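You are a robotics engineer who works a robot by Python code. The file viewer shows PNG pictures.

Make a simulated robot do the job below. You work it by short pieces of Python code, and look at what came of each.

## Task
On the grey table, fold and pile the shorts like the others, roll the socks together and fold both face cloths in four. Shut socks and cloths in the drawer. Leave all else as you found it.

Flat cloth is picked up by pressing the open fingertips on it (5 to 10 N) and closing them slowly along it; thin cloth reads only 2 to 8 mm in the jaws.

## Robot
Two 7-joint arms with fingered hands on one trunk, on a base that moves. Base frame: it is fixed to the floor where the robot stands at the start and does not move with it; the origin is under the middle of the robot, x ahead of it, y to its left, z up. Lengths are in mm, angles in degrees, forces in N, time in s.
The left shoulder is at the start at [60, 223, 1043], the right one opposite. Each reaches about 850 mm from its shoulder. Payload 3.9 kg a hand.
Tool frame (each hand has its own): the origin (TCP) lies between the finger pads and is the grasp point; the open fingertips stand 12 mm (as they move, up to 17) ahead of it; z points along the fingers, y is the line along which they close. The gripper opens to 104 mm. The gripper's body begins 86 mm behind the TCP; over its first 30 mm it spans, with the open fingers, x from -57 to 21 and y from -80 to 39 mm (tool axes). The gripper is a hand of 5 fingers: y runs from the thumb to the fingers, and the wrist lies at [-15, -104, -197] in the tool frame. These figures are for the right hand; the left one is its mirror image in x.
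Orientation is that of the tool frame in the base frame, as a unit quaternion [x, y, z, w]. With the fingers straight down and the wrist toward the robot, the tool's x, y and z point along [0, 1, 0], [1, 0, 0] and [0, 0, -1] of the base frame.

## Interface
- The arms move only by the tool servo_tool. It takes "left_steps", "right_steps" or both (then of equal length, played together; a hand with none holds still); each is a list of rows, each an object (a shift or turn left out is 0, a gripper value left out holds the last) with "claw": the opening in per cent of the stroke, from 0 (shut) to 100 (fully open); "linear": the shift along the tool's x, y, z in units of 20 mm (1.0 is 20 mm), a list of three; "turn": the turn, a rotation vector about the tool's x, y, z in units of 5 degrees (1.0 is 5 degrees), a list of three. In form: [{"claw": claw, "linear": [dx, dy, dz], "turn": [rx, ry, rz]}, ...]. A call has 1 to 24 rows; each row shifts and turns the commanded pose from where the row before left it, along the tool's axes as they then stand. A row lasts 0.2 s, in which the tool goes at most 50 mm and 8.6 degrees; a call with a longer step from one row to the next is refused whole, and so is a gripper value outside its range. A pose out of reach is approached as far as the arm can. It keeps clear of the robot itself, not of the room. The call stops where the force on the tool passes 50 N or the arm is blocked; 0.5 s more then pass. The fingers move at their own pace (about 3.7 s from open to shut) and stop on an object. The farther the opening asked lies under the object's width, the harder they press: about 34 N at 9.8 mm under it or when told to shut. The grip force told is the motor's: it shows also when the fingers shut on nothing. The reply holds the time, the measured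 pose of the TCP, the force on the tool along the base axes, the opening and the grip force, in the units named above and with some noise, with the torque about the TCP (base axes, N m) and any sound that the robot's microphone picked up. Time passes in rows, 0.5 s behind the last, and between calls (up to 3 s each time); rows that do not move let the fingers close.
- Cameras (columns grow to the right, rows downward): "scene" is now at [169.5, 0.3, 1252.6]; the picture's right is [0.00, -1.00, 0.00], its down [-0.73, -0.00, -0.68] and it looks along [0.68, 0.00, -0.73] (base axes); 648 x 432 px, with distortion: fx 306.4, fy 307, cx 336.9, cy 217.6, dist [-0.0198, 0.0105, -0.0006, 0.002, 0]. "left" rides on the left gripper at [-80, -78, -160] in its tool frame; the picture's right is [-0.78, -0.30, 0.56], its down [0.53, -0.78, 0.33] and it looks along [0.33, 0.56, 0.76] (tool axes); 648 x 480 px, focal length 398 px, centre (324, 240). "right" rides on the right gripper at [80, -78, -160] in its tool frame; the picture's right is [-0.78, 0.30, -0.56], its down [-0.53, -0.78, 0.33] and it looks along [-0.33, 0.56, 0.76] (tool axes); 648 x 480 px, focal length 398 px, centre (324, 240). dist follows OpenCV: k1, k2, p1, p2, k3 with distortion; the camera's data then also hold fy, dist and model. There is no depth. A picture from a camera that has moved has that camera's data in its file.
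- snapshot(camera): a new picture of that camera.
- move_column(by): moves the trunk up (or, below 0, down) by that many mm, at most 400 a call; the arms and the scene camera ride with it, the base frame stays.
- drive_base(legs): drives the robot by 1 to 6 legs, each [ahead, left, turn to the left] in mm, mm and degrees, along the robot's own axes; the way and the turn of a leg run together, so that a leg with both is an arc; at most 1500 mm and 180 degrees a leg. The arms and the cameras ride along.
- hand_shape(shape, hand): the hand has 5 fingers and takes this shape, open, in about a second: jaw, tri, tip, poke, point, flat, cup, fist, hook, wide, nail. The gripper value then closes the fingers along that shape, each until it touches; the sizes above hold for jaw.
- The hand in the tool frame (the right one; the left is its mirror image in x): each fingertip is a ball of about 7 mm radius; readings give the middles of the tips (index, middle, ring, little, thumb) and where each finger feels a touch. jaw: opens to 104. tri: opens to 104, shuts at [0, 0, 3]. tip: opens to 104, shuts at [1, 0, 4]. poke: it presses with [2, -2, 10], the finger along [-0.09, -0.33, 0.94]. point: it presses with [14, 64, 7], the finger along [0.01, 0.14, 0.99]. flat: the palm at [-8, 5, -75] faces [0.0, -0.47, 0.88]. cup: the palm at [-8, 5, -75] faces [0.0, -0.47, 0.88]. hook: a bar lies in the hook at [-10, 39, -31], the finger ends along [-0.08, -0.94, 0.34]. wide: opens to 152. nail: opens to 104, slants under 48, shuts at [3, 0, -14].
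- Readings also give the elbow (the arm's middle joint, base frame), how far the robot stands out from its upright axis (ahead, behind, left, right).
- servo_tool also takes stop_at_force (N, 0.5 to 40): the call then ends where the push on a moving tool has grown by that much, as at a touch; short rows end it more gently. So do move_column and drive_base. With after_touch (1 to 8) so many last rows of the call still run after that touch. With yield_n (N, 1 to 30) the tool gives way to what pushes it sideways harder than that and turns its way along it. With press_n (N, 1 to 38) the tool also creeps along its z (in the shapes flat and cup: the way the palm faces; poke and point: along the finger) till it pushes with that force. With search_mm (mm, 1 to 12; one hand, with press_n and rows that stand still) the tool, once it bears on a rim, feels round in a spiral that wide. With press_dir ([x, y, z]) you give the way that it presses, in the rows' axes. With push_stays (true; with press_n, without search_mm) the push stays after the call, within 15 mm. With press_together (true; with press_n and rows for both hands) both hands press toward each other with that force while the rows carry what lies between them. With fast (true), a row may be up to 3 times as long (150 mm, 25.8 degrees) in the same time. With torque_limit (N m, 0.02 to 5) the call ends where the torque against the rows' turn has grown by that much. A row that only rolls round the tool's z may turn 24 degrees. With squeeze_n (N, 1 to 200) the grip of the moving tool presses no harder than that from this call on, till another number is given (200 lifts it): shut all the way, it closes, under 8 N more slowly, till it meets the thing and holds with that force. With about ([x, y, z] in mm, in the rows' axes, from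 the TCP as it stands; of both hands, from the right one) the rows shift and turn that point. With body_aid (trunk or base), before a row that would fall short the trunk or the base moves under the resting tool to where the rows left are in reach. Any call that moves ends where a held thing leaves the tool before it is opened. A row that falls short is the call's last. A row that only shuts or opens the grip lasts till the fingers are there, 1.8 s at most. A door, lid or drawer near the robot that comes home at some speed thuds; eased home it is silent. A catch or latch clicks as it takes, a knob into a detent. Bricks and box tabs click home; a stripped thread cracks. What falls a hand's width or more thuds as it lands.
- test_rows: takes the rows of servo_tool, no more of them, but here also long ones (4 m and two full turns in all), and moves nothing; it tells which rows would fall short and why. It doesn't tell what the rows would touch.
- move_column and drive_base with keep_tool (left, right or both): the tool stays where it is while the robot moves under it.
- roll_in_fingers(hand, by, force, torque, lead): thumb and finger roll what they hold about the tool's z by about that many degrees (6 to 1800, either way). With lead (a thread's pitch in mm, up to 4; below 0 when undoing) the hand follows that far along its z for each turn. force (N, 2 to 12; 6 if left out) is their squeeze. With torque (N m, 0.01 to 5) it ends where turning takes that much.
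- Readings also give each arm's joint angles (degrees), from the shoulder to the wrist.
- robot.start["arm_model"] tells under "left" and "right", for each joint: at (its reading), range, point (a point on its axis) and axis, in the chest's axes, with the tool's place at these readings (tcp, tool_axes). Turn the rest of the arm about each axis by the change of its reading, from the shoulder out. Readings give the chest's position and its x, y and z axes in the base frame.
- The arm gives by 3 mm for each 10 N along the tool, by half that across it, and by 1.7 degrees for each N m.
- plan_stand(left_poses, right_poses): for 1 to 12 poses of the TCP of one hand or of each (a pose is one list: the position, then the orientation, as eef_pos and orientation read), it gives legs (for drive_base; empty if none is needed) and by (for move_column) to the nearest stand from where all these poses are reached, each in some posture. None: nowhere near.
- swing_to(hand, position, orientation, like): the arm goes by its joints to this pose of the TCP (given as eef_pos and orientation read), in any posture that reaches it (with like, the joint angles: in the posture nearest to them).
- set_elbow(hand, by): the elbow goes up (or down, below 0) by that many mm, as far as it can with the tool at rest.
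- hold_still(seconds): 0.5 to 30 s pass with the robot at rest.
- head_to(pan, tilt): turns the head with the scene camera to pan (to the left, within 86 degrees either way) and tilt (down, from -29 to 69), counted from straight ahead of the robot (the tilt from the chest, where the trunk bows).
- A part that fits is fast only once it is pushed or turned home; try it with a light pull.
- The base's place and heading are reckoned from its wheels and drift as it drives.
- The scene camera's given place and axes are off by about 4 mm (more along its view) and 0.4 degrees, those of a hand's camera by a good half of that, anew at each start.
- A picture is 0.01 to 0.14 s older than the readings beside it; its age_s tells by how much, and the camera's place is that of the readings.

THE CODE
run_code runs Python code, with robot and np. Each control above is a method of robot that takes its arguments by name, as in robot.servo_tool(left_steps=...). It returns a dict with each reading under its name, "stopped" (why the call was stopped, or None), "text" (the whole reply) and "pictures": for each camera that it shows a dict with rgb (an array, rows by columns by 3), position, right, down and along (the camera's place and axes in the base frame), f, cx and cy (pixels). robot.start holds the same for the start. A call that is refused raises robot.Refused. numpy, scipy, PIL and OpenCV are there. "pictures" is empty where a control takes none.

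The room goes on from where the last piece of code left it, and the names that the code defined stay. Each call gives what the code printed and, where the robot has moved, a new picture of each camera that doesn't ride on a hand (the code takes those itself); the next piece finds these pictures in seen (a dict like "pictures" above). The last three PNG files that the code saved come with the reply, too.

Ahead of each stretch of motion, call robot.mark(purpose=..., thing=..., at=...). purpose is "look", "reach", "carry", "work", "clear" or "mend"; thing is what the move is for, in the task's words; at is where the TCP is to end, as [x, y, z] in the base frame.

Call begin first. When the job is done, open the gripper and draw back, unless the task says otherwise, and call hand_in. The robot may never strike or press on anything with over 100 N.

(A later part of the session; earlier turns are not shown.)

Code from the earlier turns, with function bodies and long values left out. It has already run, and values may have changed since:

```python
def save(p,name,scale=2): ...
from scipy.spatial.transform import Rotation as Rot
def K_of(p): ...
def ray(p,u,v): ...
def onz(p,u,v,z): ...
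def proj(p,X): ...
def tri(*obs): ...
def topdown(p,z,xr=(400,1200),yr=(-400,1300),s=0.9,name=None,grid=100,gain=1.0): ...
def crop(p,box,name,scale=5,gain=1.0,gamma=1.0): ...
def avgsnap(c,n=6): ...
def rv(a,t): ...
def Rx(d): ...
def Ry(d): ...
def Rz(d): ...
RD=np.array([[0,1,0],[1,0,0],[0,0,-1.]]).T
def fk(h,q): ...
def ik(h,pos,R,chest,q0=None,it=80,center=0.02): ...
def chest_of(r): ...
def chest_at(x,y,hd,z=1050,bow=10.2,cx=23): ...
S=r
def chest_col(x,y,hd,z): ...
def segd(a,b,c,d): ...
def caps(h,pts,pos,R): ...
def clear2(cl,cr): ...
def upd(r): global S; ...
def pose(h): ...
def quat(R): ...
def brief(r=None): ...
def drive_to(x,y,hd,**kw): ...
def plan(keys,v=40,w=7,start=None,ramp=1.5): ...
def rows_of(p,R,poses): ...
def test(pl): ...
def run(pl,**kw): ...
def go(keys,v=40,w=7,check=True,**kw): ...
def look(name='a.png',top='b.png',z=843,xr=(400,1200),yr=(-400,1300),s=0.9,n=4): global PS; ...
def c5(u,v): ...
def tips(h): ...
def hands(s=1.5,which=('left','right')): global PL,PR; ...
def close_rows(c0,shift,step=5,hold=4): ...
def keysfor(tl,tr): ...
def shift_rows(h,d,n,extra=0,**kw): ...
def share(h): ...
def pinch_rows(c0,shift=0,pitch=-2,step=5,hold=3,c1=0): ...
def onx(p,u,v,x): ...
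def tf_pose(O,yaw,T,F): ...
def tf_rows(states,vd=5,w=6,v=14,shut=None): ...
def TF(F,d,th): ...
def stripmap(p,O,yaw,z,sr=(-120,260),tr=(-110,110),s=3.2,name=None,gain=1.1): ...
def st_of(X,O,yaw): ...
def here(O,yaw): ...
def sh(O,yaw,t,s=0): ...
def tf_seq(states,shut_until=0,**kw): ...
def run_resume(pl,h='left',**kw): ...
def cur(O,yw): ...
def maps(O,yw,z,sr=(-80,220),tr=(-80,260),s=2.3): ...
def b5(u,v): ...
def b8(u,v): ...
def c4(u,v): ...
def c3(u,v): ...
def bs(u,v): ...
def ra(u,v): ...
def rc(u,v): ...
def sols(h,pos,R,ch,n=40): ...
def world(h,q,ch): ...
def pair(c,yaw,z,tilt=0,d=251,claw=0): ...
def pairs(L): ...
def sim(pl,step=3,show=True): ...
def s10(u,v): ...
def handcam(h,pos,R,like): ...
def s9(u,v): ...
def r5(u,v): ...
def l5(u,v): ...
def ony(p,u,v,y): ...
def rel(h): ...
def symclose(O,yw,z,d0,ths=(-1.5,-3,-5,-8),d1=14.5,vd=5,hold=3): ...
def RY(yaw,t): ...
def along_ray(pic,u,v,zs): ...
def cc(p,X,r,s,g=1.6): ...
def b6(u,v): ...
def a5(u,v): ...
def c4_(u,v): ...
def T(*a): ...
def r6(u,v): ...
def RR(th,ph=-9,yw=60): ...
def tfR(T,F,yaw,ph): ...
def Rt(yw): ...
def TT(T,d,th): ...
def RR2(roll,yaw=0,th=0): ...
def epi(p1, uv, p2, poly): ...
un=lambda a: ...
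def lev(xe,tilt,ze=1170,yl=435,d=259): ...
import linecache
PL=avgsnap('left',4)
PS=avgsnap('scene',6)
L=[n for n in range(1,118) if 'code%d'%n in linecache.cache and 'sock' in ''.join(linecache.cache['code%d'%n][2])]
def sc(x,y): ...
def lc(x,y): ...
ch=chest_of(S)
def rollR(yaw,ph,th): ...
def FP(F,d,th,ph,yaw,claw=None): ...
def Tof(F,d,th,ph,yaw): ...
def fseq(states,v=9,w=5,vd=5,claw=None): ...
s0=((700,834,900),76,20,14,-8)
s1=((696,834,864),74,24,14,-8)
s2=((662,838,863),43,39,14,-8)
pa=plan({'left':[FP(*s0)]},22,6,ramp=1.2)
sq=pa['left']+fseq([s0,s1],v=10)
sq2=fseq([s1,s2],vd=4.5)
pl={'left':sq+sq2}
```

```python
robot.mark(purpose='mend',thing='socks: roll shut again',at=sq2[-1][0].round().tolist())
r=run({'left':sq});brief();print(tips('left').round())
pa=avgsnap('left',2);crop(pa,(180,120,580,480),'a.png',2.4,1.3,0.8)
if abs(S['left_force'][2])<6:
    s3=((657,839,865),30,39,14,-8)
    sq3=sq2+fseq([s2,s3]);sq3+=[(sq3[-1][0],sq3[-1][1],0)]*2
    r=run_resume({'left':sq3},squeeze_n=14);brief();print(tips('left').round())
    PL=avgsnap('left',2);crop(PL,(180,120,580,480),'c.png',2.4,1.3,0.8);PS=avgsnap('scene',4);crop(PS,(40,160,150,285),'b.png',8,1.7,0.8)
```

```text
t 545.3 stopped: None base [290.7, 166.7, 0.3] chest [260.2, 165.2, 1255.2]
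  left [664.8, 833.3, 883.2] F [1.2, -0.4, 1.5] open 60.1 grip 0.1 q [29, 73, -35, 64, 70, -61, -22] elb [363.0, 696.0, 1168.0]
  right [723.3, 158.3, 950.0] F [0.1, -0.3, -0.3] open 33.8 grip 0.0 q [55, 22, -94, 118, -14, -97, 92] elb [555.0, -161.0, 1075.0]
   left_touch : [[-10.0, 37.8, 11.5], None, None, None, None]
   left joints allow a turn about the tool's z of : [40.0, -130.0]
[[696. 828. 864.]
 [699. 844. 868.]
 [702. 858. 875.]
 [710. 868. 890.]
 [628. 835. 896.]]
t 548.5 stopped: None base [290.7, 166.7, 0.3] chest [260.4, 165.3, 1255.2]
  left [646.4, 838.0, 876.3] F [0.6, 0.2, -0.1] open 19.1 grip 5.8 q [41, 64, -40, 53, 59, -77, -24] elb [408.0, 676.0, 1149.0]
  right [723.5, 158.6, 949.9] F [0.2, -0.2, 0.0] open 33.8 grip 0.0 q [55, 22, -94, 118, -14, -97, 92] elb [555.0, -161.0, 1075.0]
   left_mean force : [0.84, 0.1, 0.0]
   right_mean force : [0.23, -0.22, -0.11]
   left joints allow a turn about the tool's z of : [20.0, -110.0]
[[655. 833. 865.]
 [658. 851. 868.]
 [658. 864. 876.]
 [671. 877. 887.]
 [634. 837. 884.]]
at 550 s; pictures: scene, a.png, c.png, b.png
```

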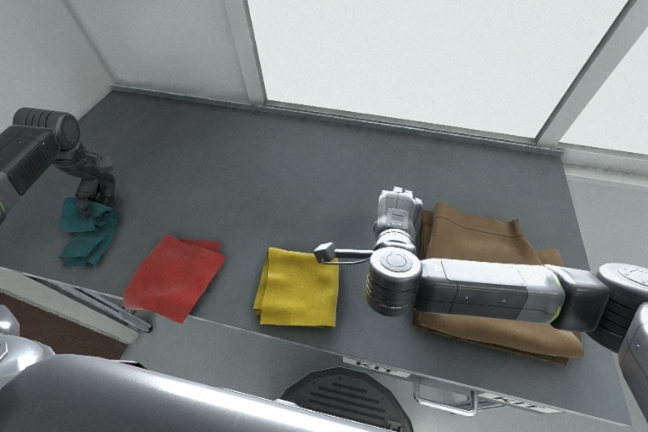

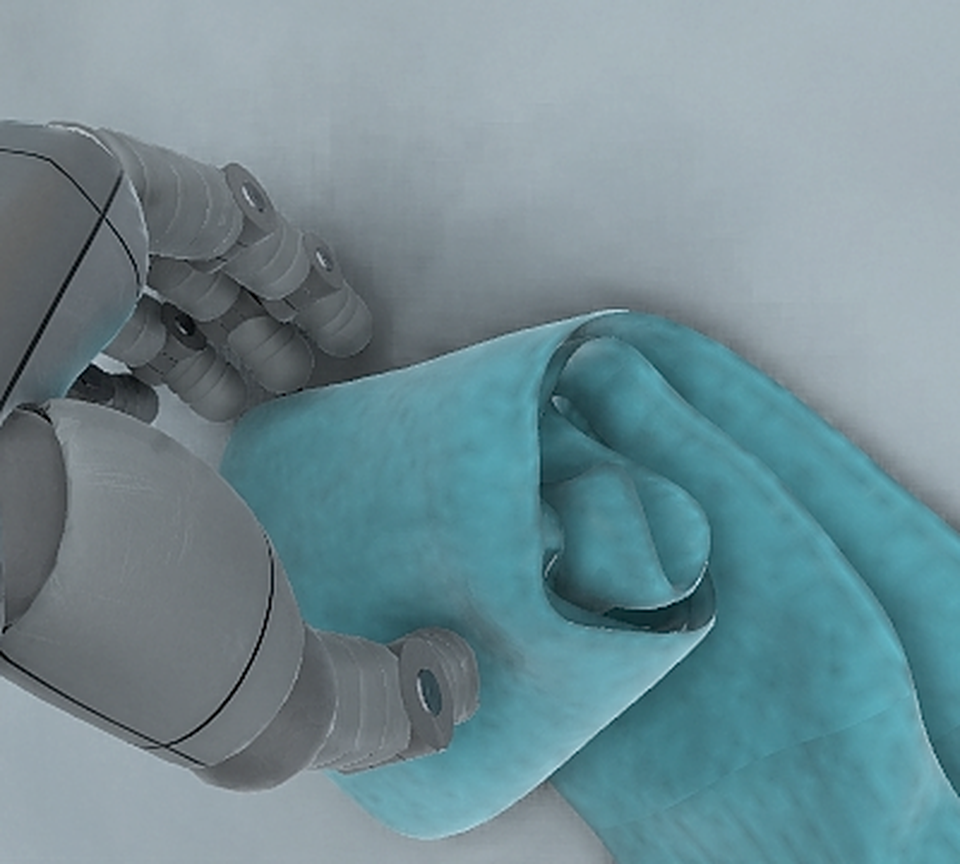

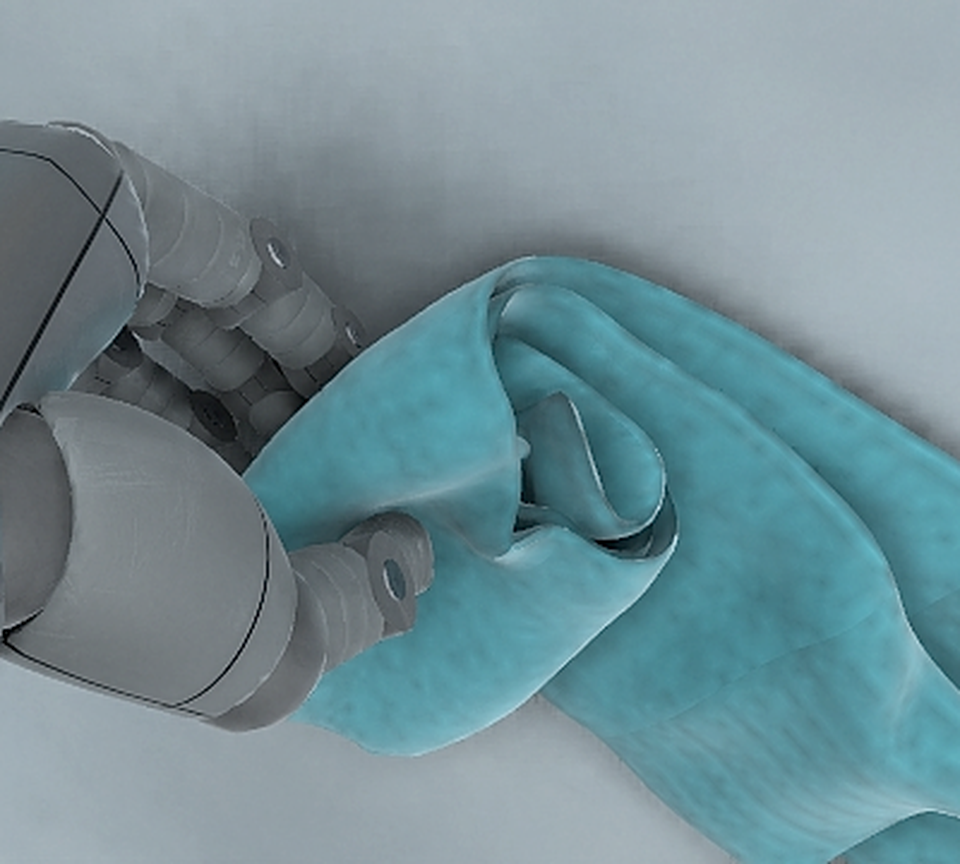

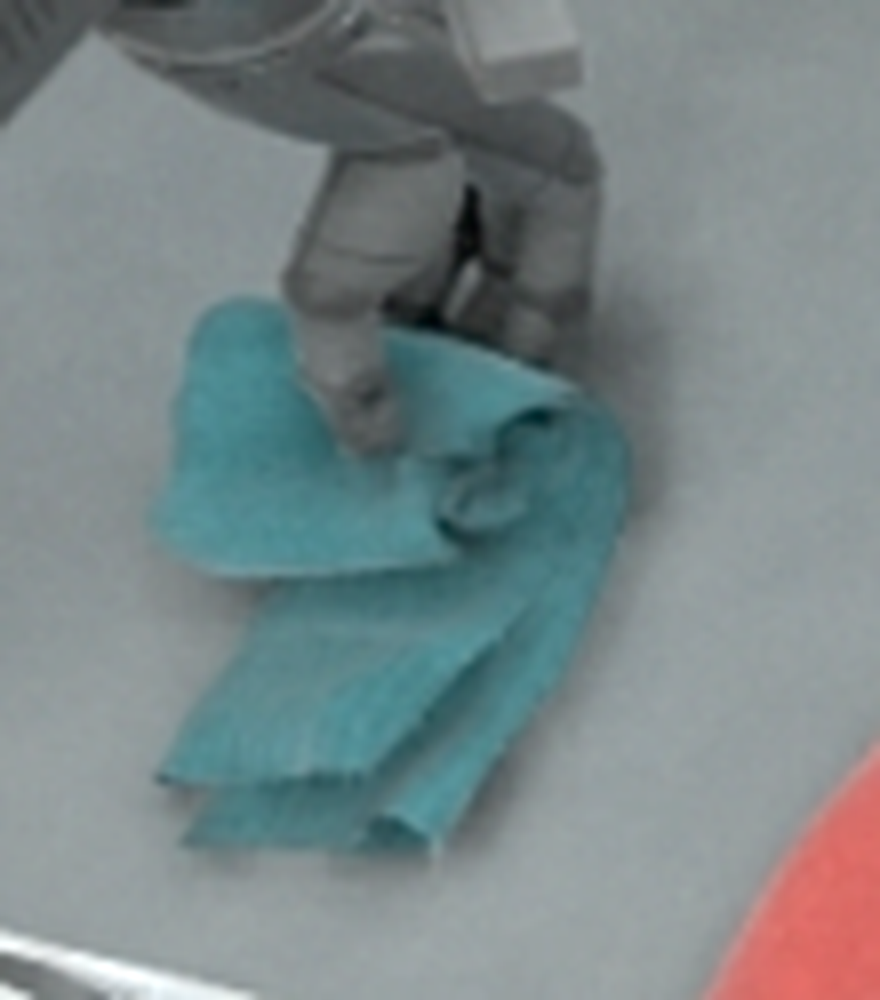

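```python
st=[((657,839,865),28,39,14,-8),((647,835,891),28,20,13,-5),((617,830,911),28,-5,11,0),((585,824,911),28,-28,8,5),((562,818,903),28,-42,6,8)]
keys=[FP(*s,claw=0) for s in st[1:]]
pl=plan({'left':keys},12,6,ramp=1.5);t=test(pl);print(t,len(pl['left']));sim(pl,4)
if not isinstance(t,dict):
    robot.mark(purpose='mend',thing='socks: roll shut again',at=keys[-1][0].round().tolist())
    r=run(pl);brief();print(tips('left').round())
    PL=avgsnap('left',2);crop(PL,(180,120,600,480),'c.png',2.4,1.3,0.8);PS=avgsnap('scene',4);crop(PS,(10,180,140,305),'b.png',8,1.7,0.8)
```

```text
every row is in reach 15
0 l e0 q[39, 66, -40, 55, 61, -75, -24] elb[400, 682, 1151] wr[676, 795, 1097] gap 274
4 l e0 q[7, 91, -35, 78, 92, -37, -17] elb[312, 716, 1253] wr[569, 804, 1118] gap 274
8 l e0 q[72, 104, -110, 89, 151, -8, -73] elb[233, 710, 1268] wr[456, 808, 1087] gap 274
12 l e0 q[131, 136, -136, 87, 138, -25, -91] elb[134, 623, 1093] wr[365, 801, 1009] gap 274
14 l e0 q[138, 145, -134, 84, 142, -32, -102] elb[134, 587, 1051] wr[341, 795, 974] gap 274
t 554.6 stopped: None base [290.8, 166.7, 0.3] chest [258.5, 165.2, 1255.0]
  left [548.3, 817.4, 895.5] F [-0.3, -0.5, 1.5] open 11.9 grip 6.5 q [137, 144, -135, 84, 146, -31, -105] elb [132.0, 590.0, 1059.0]
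  right [722.0, 158.7, 950.6] F [-0.1, -0.3, 0.1] open 33.8 grip 0.0 q [55, 22, -93, 118, -14, -97, 92] elb [556.0, -161.0, 1075.0]
   left joints allow a turn about the tool's z of : [140.0, -20.0]
[[561. 811. 900.]
 [559. 829. 903.]
 [551. 845. 903.]
 [541. 858. 915.]
 [540. 816. 885.]]
at 555 s; pictures: scene, c.png, b.png
```

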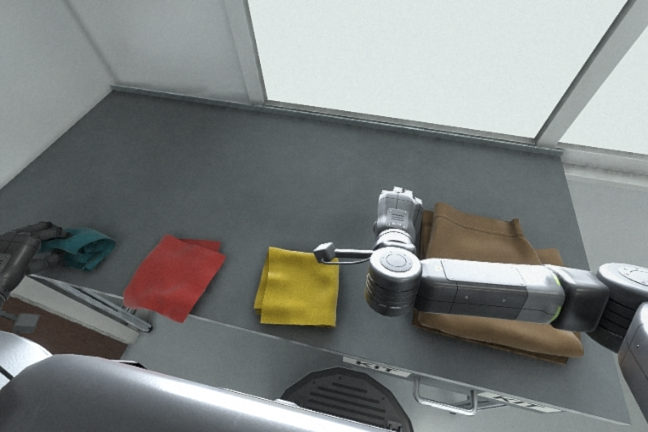

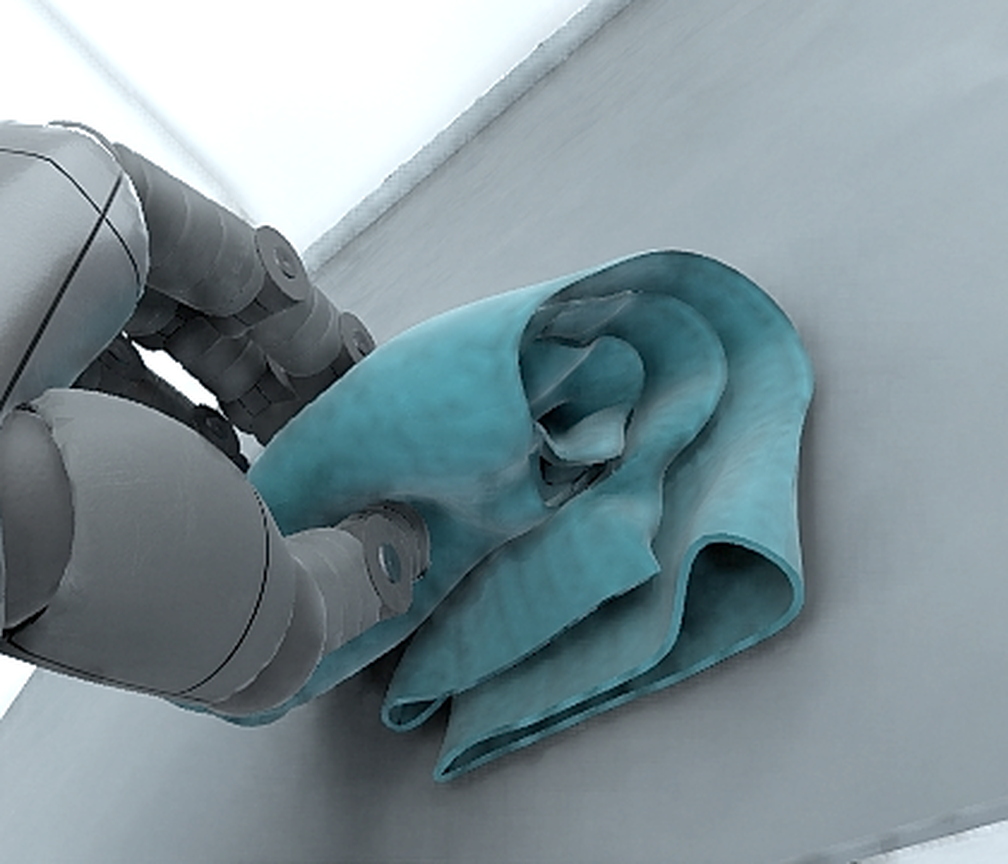

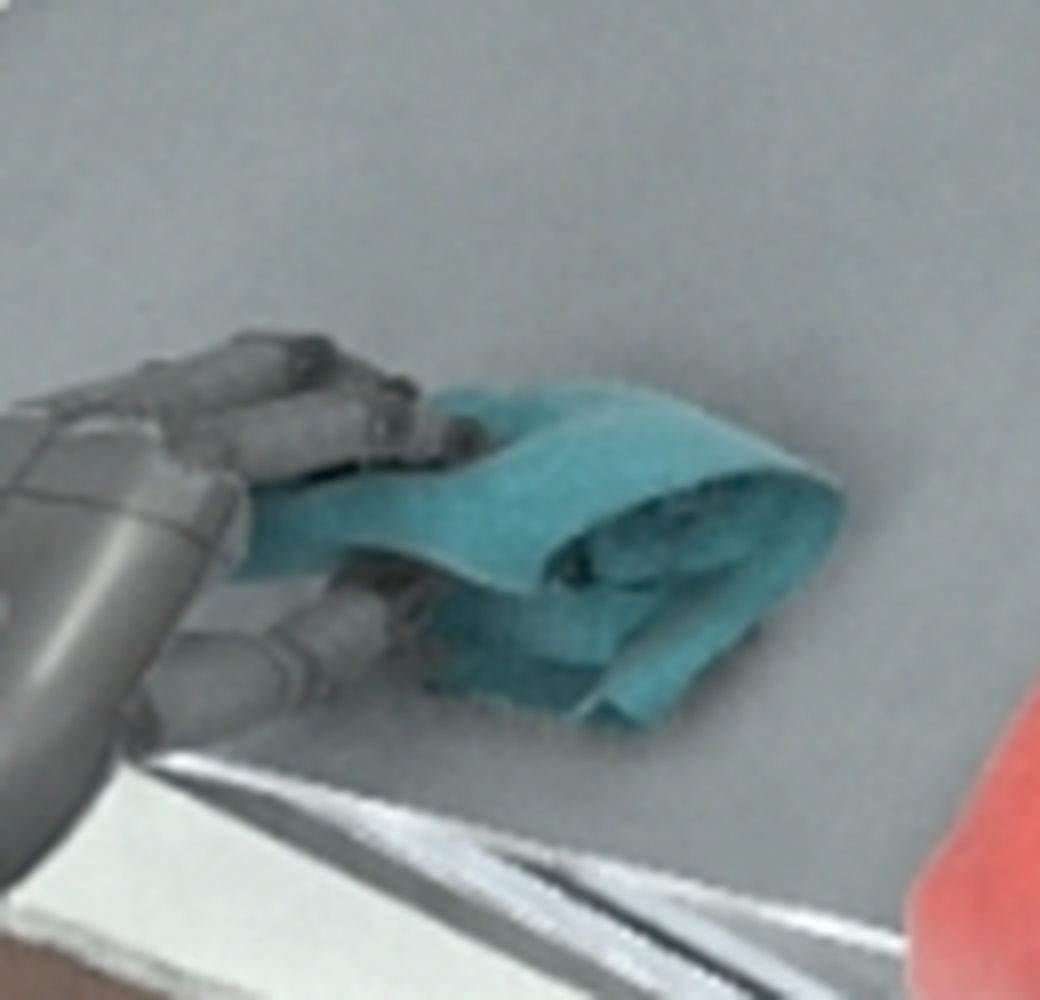

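```python
def TP(T,d,th,ph,yaw): 
    return (np.array(T,float)+rollR(yaw,ph,th)[:,1]*d,d,th,ph,yaw)
st=[TP((541,816,885),26,-42,6,8),TP((532,814,883),38,-40,5,8),TP((514,811,882),50,-34,4,6),TP((488,808,882),66,-26,2,4)]
for s in st: print(np.round(s[0]))
sq=fseq(st,v=9,w=4,vd=6);t=test({'left':sq});print(t,len(sq));sim({'left':sq},2)
```

```text
[560. 817. 902.]
[561. 816. 907.]
[555. 813. 910.]
[547. 811. 911.]
every row is in reach 7
0 l e0 q[137, 144, -134, 85, 142, -31, -101] elb[129, 590, 1057] wr[339, 793, 978] gap 274
2 l e0 q[134, 143, -133, 87, 136, -31, -92] elb[122, 596, 1069] wr[337, 796, 994] gap 274
4 l e0 q[129, 140, -132, 88, 131, -31, -83] elb[115, 609, 1093] wr[336, 802, 1014] gap 274
6 l e0 q[124, 137, -130, 89, 127, -31, -75] elb[111, 621, 1116] wr[335, 807, 1032] gap 274
at 555 s; pictures: scene
```

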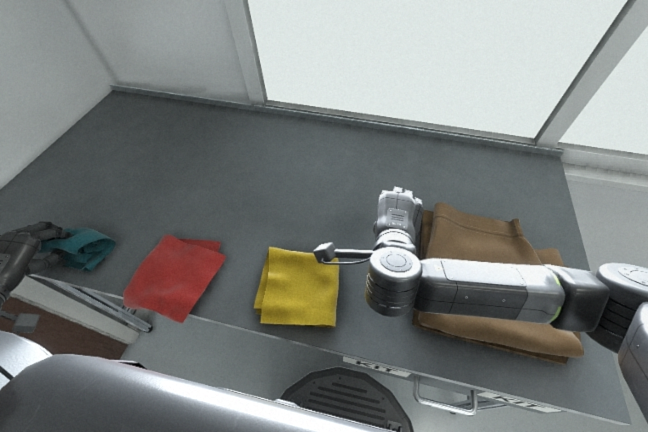

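```python
robot.mark(purpose='mend',thing='socks: roll shut again',at=sq[-1][0].round().tolist())
r=run_resume({'left':sq});brief();print(tips('left').round())
PL=avgsnap('left',2);crop(PL,(200,120,620,480),'c.png',2.4,1.3,0.8);PS=avgsnap('scene',4);crop(PS,(10,190,140,305),'b.png',8,1.7,0.8)
stripmap(PS,(560,810),0,868,(-110,90),(-100,110),4,name='a.png',gain=1.7)
```

```text
t 557.0 stopped: None base [290.7, 166.7, 0.3] chest [258.4, 165.4, 1255.0]
  left [516.6, 809.7, 899.7] F [-0.5, -0.5, 1.1] open 49.7 grip 0.0 q [117, 133, -132, 90, 142, -26, -85] elb [113.0, 633.0, 1146.0]
  right [721.9, 158.6, 950.6] F [0.1, -0.3, -0.3] open 33.8 grip 0.1 q [55, 22, -93, 118, -14, -97, 92] elb [556.0, -161.0, 1075.0]
   left joints allow a turn about the tool's z of : [140.0, -60.0]
[[549. 805. 911.]
 [546. 823. 911.]
 [543. 839. 915.]
 [540. 853. 928.]
 [488. 808. 883.]]
at 557 s; pictures: scene, c.png, b.png, a.png
```

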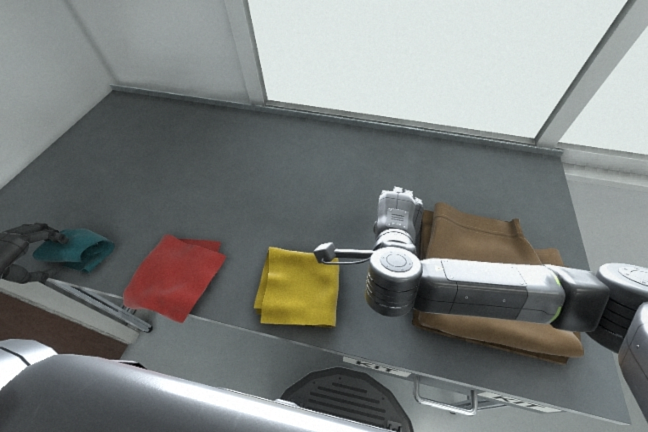

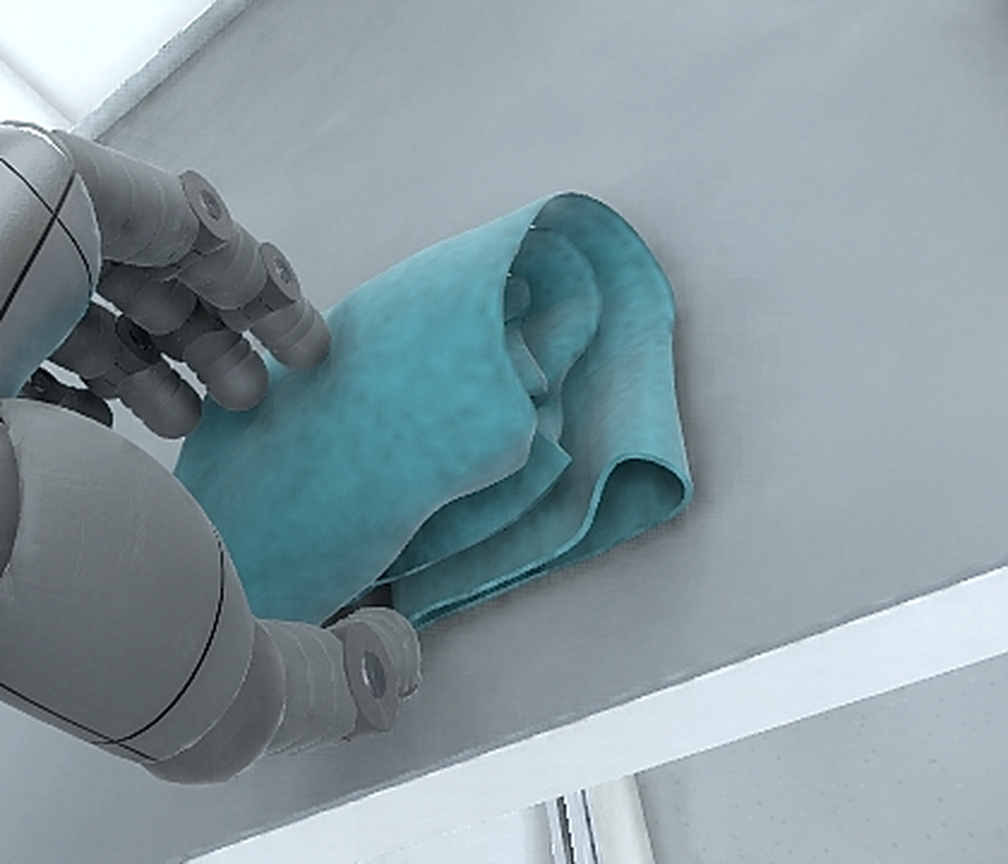

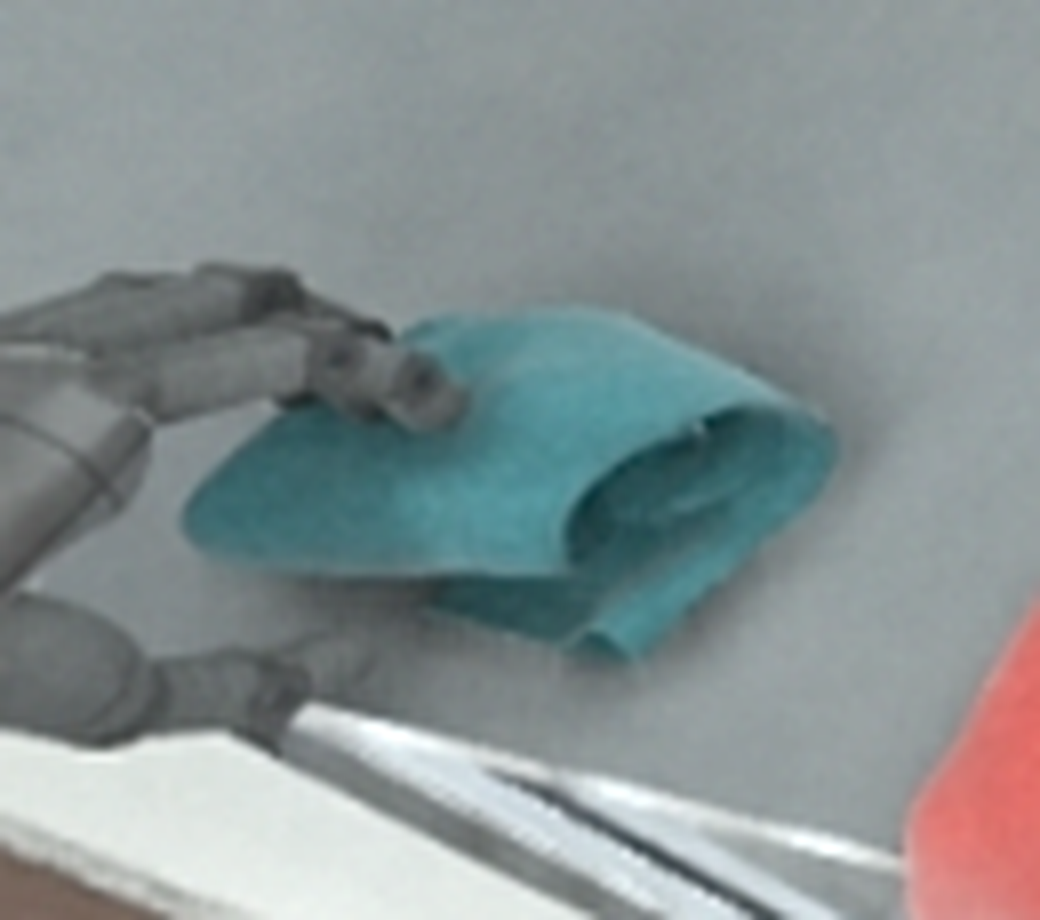

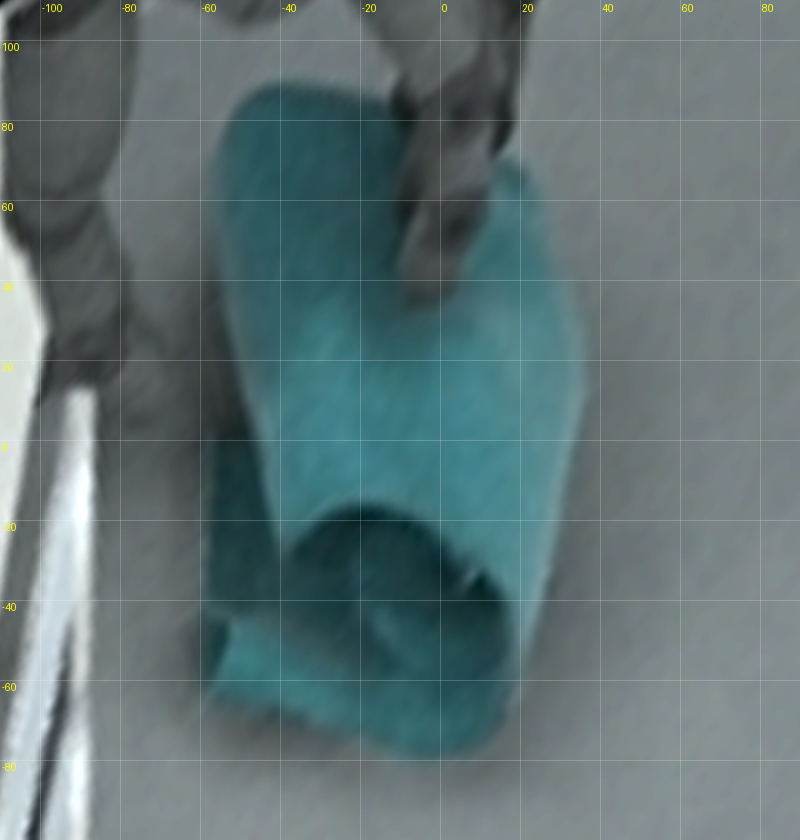

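```python
def lc(x,y): return (PL,200+x/2.4-.3,120+y/2.4-.3)
for x,y in [(185,863),(600,712),(1005,566)]: print('edge',onz(*lc(x,y),853).round(1))
for nm,x,y,z in [('cuffL',415,630,855),('cuffM',560,570,855),('cuffR',688,508,856),('inner',380,582,862),('innerR',570,460,868),('farR',672,320,856)]: print(nm,onz(*lc(x,y),z).round(1))
def TFs(T,F,y,ph=0,yaw=0):
    d=np.hypot(F[0]-T[0],F[1]-T[1]);th=np.degrees(np.arctan2(T[1]-F[1],F[0]-T[0]));return ((F[0],y,F[1]),d,th,ph,yaw)
c=TFs((488,883),(547,911),810,2,4)
st=[c,TFs((486,866),(556,886),807),TFs((452,858),(522,884),805),TFs((451,848),(510,884),805),TFs((459,851),(508,884),805),TFs((465,863),(507,886),805),TFs((482,865.5),(505,886),805)]
for s in st: print(np.round(s[1:3]))
sq=fseq(st,v=9,w=4,vd=5);t=test({'left':sq});print(t,len(sq));sim({'left':sq},3)
```

```text
edge [476.1 887.6 853. ]
edge [475.2 783.4 853. ]
edge [474.5 716.5 853. ]
cuffL [505.9 820.3 855. ]
cuffM [504.5 784.2 855. ]
cuffR [504.6 755.9 856. ]
inner [515.9 824.  862. ]
innerR [517.  771.1 868. ]
farR [552.5 744.7 856. ]
[ 65. -25.]
[ 73. -16.]
[ 75. -20.]
[ 69. -31.]
[ 59. -34.]
[ 48. -29.]
[ 31. -42.]
every row is in reach 19
0 l e0 q[116, 130, -133, 89, 138, -27, -80] elb[120, 647, 1155] wr[346, 811, 1036] gap 274
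3 l e0 q[118, 128, -134, 86, 130, -32, -73] elb[130, 653, 1153] wr[354, 822, 1036] gap 274
6 l e0 q[123, 137, -131, 85, 126, -39, -76] elb[110, 623, 1119] wr[319, 820, 1023] gap 274
9 l e0 q[131, 144, -130, 79, 135, -46, -92] elb[110, 592, 1077] wr[287, 820, 983] gap 274
12 l e0 q[132, 144, -129, 80, 133, -47, -91] elb[112, 590, 1072] wr[289, 820, 984] gap 274
15 l e0 q[133, 145, -128, 81, 130, -48, -88] elb[114, 588, 1067] wr[293, 820, 989] gap 274
18 l e0 q[135, 145, -132, 75, 148, -50, -105] elb[119, 588, 1063] wr[282, 820, 956] gap 274
at 557 s; pictures: scene
```

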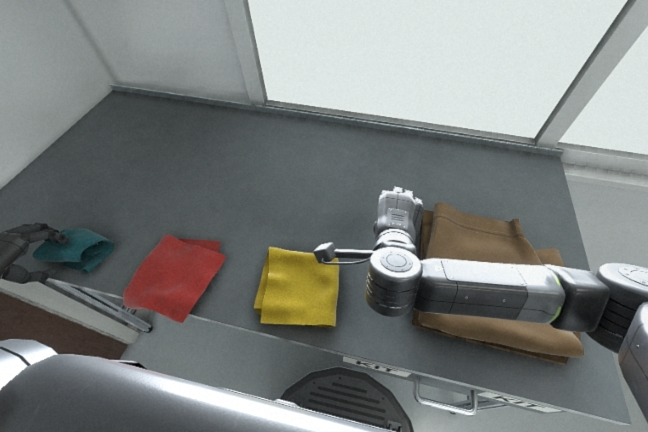

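```python
st=[c,TFs((484,868),(556,886),806),TFs((452,861),(524,884),804),TFs((448,846),(511,884),803)]
sq=fseq(st,v=9,w=4,vd=5)
robot.mark(purpose='reach',thing='socks',at=sq[-1][0].round().tolist())
r=run_resume({'left':sq});brief();print(tips('left').round())
PL=avgsnap('left',2);crop(PL,(200,120,620,480),'c.png',2.4,1.3,0.8);PS=avgsnap('scene',4);crop(PS,(0,200,130,315),'b.png',8,1.7,0.8)
```

```text
t 560.2 stopped: None base [290.7, 166.7, 0.3] chest [258.2, 165.1, 1255.0]
  left [477.6, 803.7, 868.5] F [-0.1, -0.4, 3.3] open 59.4 grip 0.0 q [127, 141, -132, 80, 144, -44, -98] elb [107.0, 601.0, 1097.0]
  right [721.8, 158.6, 950.7] F [0.2, -0.3, 0.1] open 33.8 grip 0.1 q [55, 22, -93, 118, -14, -97, 92] elb [556.0, -161.0, 1075.0]
   left joints allow a turn about the tool's z of : [120.0, -70.0]
[[511. 798. 884.]
 [511. 815. 884.]
 [510. 832. 888.]
 [505. 847. 900.]
 [447. 804. 846.]]
at 560 s; pictures: scene, c.png, b.png
```

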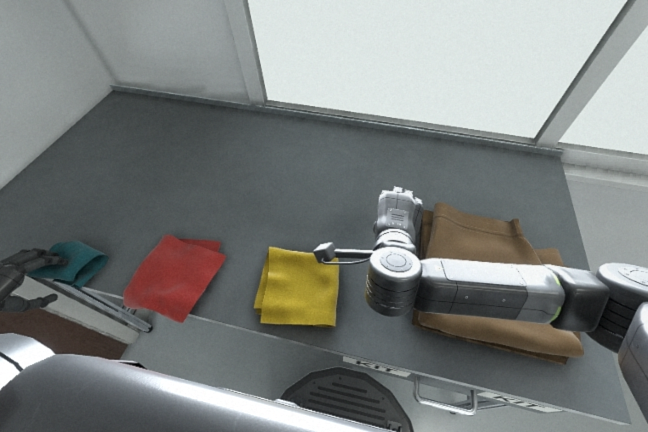

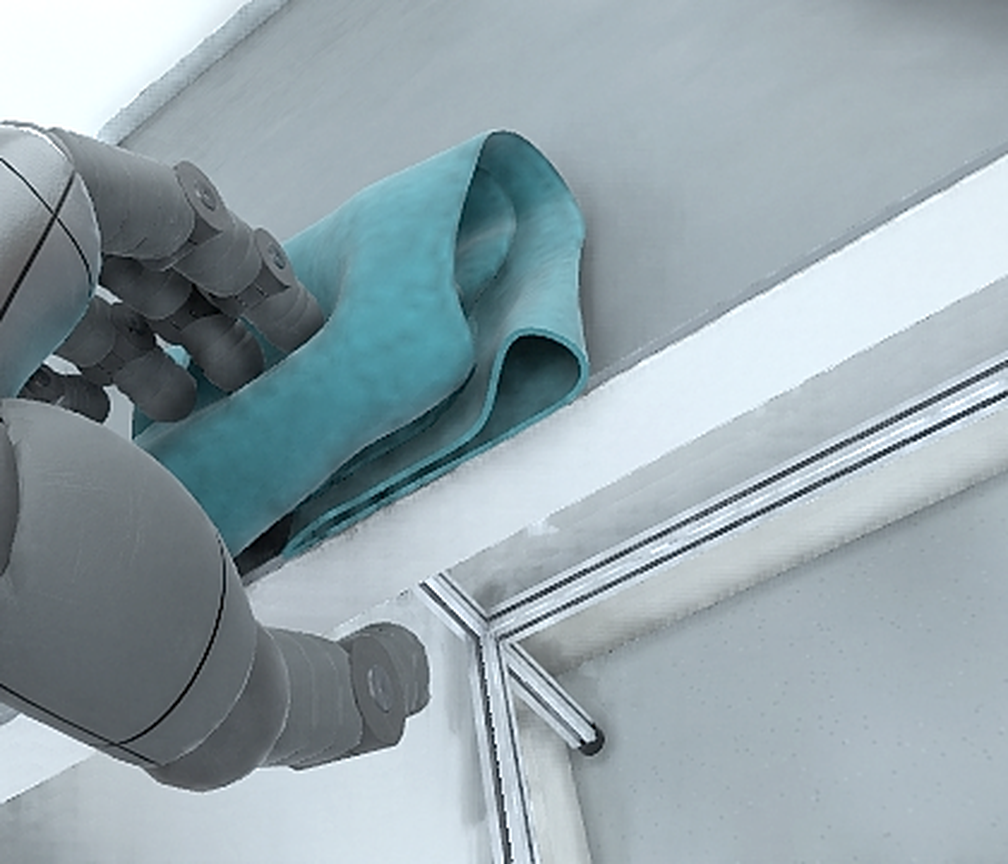

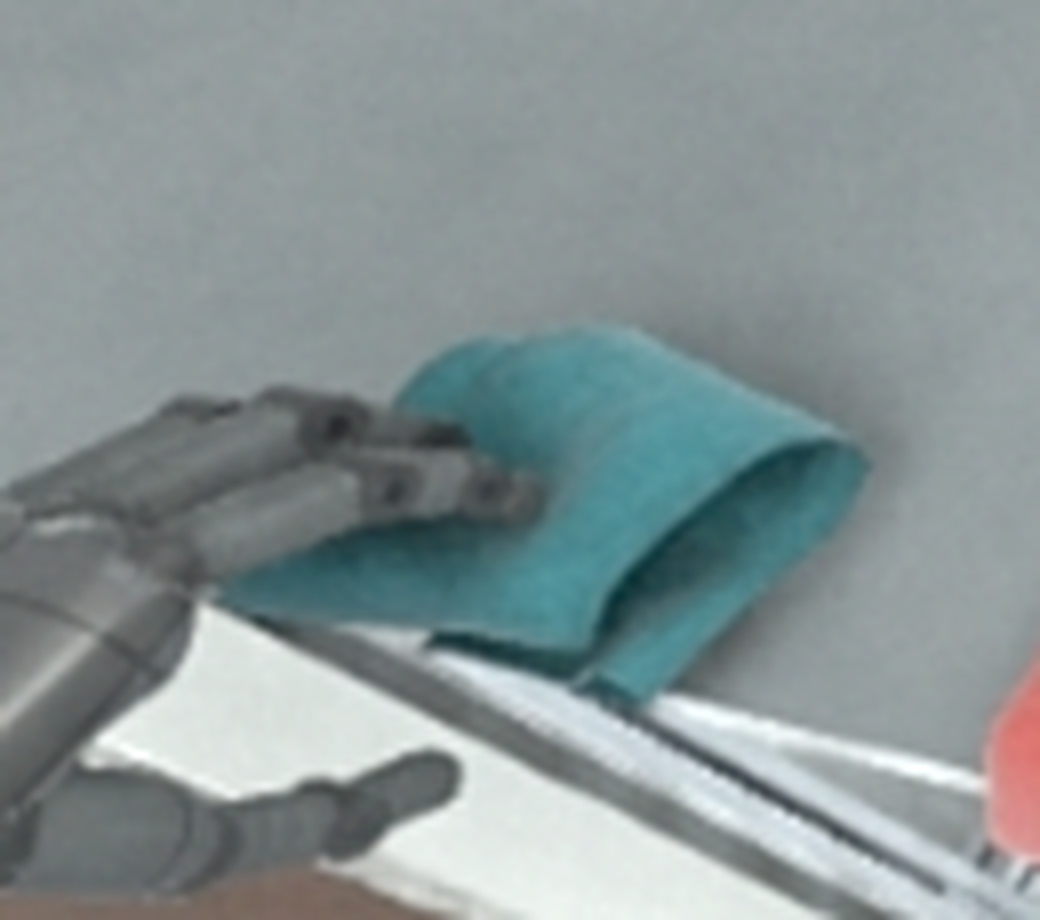

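```python
c=TFs((447.5,846),(511,884),803.5)
st=[c,TFs((440,840),(490,884),803),TFs((457,843),(490,884),803),TFs((464,851),(490,885),803),TFs((469,863),(490,886),803),TFs((477,867),(492,888),803)]
for s in st: print(np.round(s[1:3]))
sq=fseq(st,v=8,w=4,vd=5);t=test({'left':sq});print(t,len(sq));sim({'left':sq},2)
```

```text
[ 74. -31.]
[ 67. -41.]
[ 53. -51.]
[ 43. -53.]
[ 31. -48.]
[ 26. -54.]
every row is in reach 13
0 l e0 q[131, 145, -131, 78, 141, -48, -98] elb[107, 589, 1076] wr[275, 818, 970] gap 274
2 l e0 q[131, 145, -134, 72, 155, -52, -111] elb[107, 588, 1075] wr[254, 818, 944] gap 274
4 l e0 q[134, 145, -136, 67, 162, -58, -118] elb[118, 586, 1062] wr[252, 818, 920] gap 274
6 l e8 q[138, 145, -136, 64, 162, -62, -119] elb[130, 586, 1052] wr[256, 823, 911] gap 274
8 l e5 q[137, 145, -136, 66, 162, -60, -118] elb[126, 586, 1056] wr[258, 822, 918] gap 274
10 l e0 q[134, 145, -135, 70, 161, -55, -116] elb[116, 587, 1065] wr[261, 818, 933] gap 274
12 l e31 q[137, 145, -137, 65, 162, -61, -121] elb[128, 586, 1053] wr[260, 818, 909] gap 274
at 560 s; pictures: scene
```

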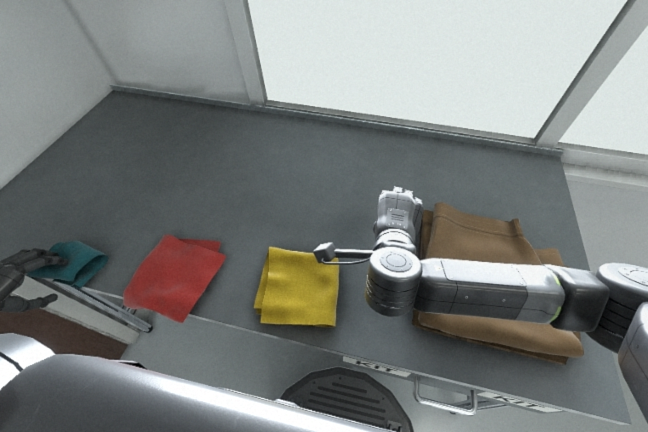

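```python
ch=chest_of(S);p,R=pose('left')
for dx,dy,dz in [(-100,0,0),(-180,0,0),(-250,0,0),(-180,0,-100),(-320,-37,0),(-280,-37,-180)]:
    q=np.array(S['left_joint angles'])
    for f in np.linspace(0.1,1,10):
        c2=(ch[0]+np.array([dx,dy,dz])*f,ch[1]);q,e,pts=ik('left',p,R,c2,q,center=0.01)
    o=f'{dx,dy,dz} now {q.round().astype(int).tolist()} e{e:.0f}'
    for s in sq: q,e,pts=ik('left',s[0],s[1],c2,q,center=0.01)
    print(o,'end',q.round().astype(int).tolist(),f'e{e:.0f}',pts[3].round())
```

```text
(-100, 0, 0) now [148, 140, -136, 77, 117, -43, -79] e0 end [154, 144, -139, 64, 152, -54, -114] e0 [  93.  589. 1017.]
(-180, 0, 0) now [164, 138, -144, 70, 106, -43, -73] e0 end [168, 142, -145, 58, 144, -50, -111] e0 [  77.  596. 1004.]
(-250, 0, 0) now [168, 138, -145, 69, 98, -40, -67] e72 end [168, 143, -145, 60, 138, -43, -107] e85 [   7.  595. 1003.]
(-180, 0, -100) now [144, 124, -139, 84, 116, -32, -59] e0 end [161, 142, -134, 78, 130, -43, -89] e0 [ 48. 602. 915.]
(-320, -37, 0) now [168, 134, -145, 64, 97, -38, -66] e175 end [168, 139, -145, 57, 133, -39, -103] e191 [ -60.  572. 1015.]
(-280, -37, -180) now [168, 114, -145, 74, 103, -40, -45] e61 end [168, 124, -145, 71, 136, -32, -82] e41 [ -6. 629. 902.]
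at 560 s; pictures: none, as the robot has not moved
```

```python
st=[c,TFs((428,843),(490,884),803),TFs((438,843),(499,895),803),TFs((455,842),(513,890),803),TFs((463,850),(513,885),803),TFs((468.5,863),(511,885),803),TFs((484,867),(508,886),803)]
for s in st: print(np.round(s[1:3]))
sqa=fseq(st[:4],v=8,w=4,vd=5);sqb=fseq(st[3:],v=7,w=4,vd=4);t=test({'left':sqa+sqb});print(t,len(sqa),len(sqb));sim({'left':sqa+sqb},2)
if not isinstance(t,dict):
    robot.mark(purpose='reach',thing='socks',at=sqb[-1][0].round().tolist())
    r=run_resume({'left':sqa});brief();print(tips('left').round())
    PL=avgsnap('left',2);crop(PL,(200,120,620,480),'c.png',2.4,1.3,0.8);PS=avgsnap('scene',4);crop(PS,(0,200,130,315),'b.png',8,1.7,0.8)
```

```text
[ 74. -31.]
[ 74. -33.]
[ 80. -40.]
[ 75. -40.]
[ 61. -35.]
[ 48. -27.]
[ 31. -38.]
every row is in reach 7 13
0 l e0 q[128, 143, -131, 79, 140, -45, -96] elb[103, 595, 1087] wr[278, 818, 980] gap 274
2 l e0 q[128, 145, -130, 78, 143, -48, -99] elb[98, 588, 1084] wr[261, 818, 973] gap 274
4 l e0 q[130, 145, -133, 74, 153, -51, -108] elb[105, 588, 1077] wr[259, 818, 954] gap 274
6 l e0 q[133, 145, -132, 75, 148, -50, -105] elb[115, 587, 1067] wr[275, 818, 954] gap 274
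8 l e0 q[133, 145, -131, 76, 143, -48, -100] elb[114, 587, 1067] wr[281, 818, 963] gap 274
10 l e0 q[133, 145, -130, 78, 138, -47, -96] elb[115, 588, 1067] wr[287, 818, 972] gap 274
12 l e0 q[132, 144, -129, 81, 132, -46, -89] elb[112, 593, 1075] wr[295, 818, 989] gap 274
14 l e0 q[130, 142, -129, 83, 128, -44, -83] elb[110, 601, 1086] wr[305, 818, 1004] gap 274
16 l e0 q[134, 145, -128, 81, 129, -47, -87] elb[116, 588, 1066] wr[298, 818, 990] gap 274
18 l e0 q[134, 145, -130, 79, 137, -47, -95] elb[116, 587, 1065] wr[292, 818, 976] gap 274
19 l e0 q[134, 145, -130, 78, 142, -48, -99] elb[117, 587, 1064] wr[289, 818, 969] gap 274
t 562.1 stopped: None base [290.7, 166.7, 0.3] chest [258.3, 165.2, 1255.0]
  left [481.4, 802.4, 868.4] F [-1.1, -0.5, 2.3] open 60.5 grip 0.1 q [134, 146, -131, 75, 145, -50, -103] elb [117.0, 581.0, 1064.0]
  right [721.9, 158.7, 950.7] F [0.2, -0.2, 0.2] open 33.8 grip 0.0 q [55, 22, -93, 118, -14, -97, 92] elb [556.0, -161.0, 1075.0]
   left joints allow a turn about the tool's z of : [110.0, -20.0]
[[512. 797. 889.]
 [512. 814. 889.]
 [510. 830. 892.]
 [504. 846. 902.]
 [455. 802. 842.]]
at 562 s; pictures: scene, c.png, b.png
```

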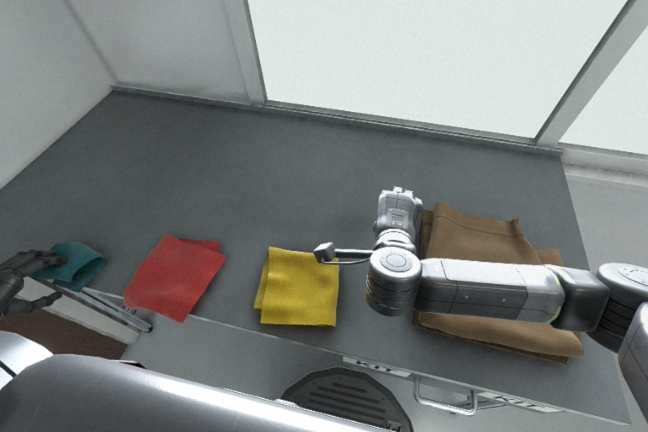

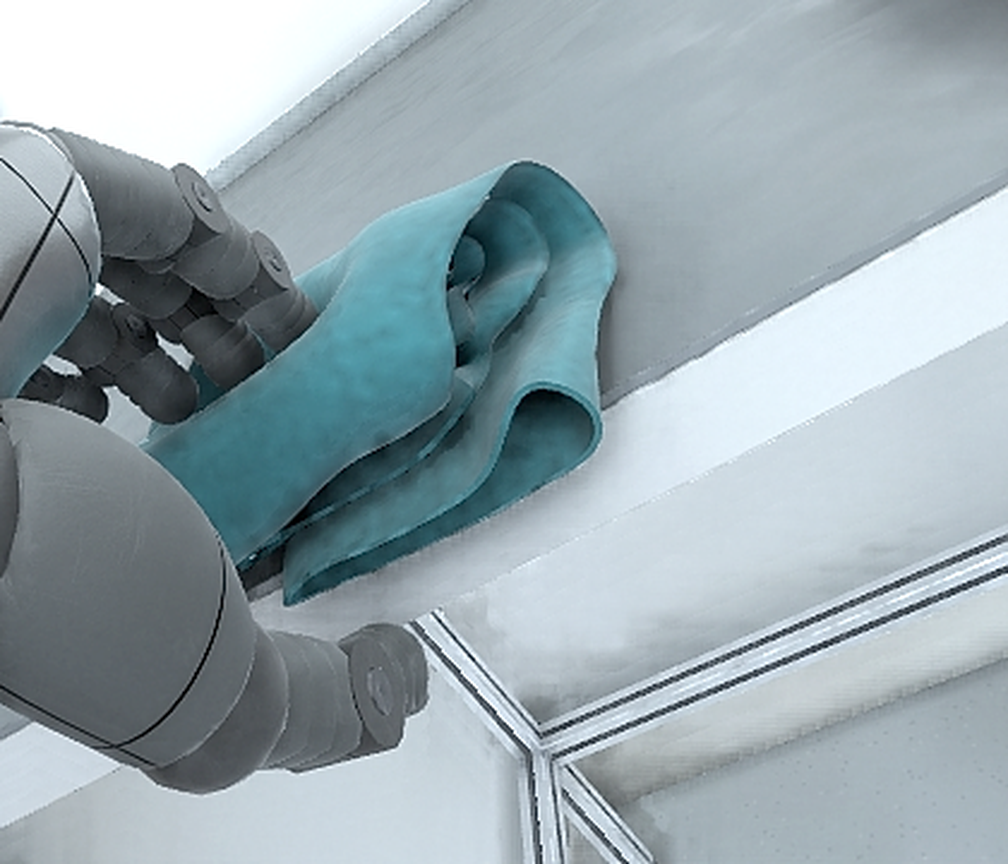

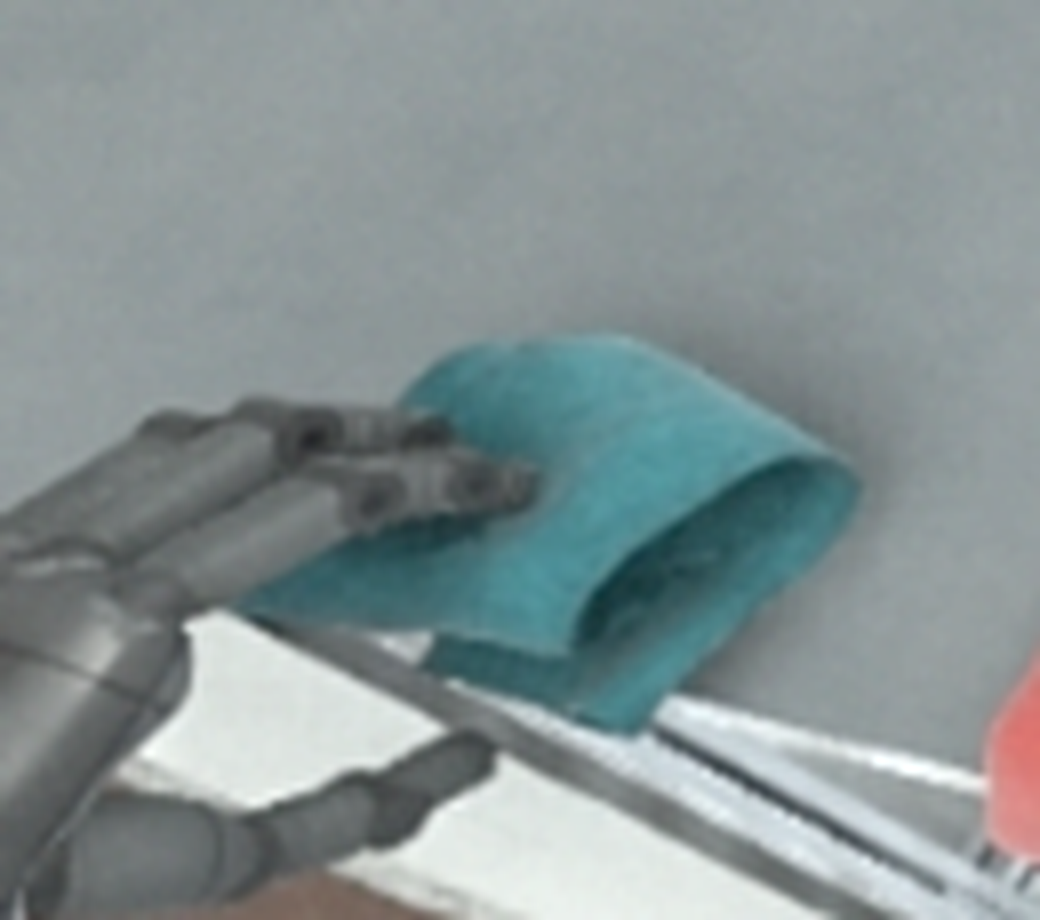

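```python
c=TFs((455,842),(512,889),802.5)
st=[c,TFs((463.5,843),(514,886),802.5),TFs((464.5,853),(513,885),802.5),TFs((469.5,863),(511,885),802.5),TFs((484,867),(508,886),802.5)]
sq=fseq(st,v=7,w=4,vd=4);sq+=[(sq[-1][0],sq[-1][1],0)]*3
t=test({'left':sq});print(t,len(sq))
if not isinstance(t,dict):
    r=run_resume({'left':sq},squeeze_n=16);brief();print(tips('left').round())
    PL=avgsnap('left',2);crop(PL,(200,120,620,480),'c.png',2.4,1.3,0.8);PS=avgsnap('scene',4);crop(PS,(0,200,130,315),'b.png',8,1.7,0.8)
```

```text
every row is in reach 14
t 565.8 stopped: None base [290.7, 166.7, 0.3] chest [258.1, 165.1, 1255.1]
  left [493.6, 802.2, 879.3] F [-1.1, -0.4, 2.8] open 14.0 grip 15.8 q [133, 144, -132, 77, 145, -48, -101] elb [118.0, 590.0, 1073.0]
  right [721.8, 158.6, 950.7] F [0.0, -0.2, -0.2] open 33.8 grip 0.0 q [55, 22, -93, 118, -14, -97, 92] elb [556.0, -161.0, 1075.0]
   left_mean force : [-1.07, -0.32, 2.91]
   right_mean force : [0.06, -0.26, 0.0]
   left joints allow a turn about the tool's z of : [110.0, -80.0]
[[509. 797. 886.]
 [507. 813. 886.]
 [502. 830. 887.]
 [495. 845. 895.]
 [490. 800. 874.]]
at 570 s; pictures: scene, c.png, b.png
```

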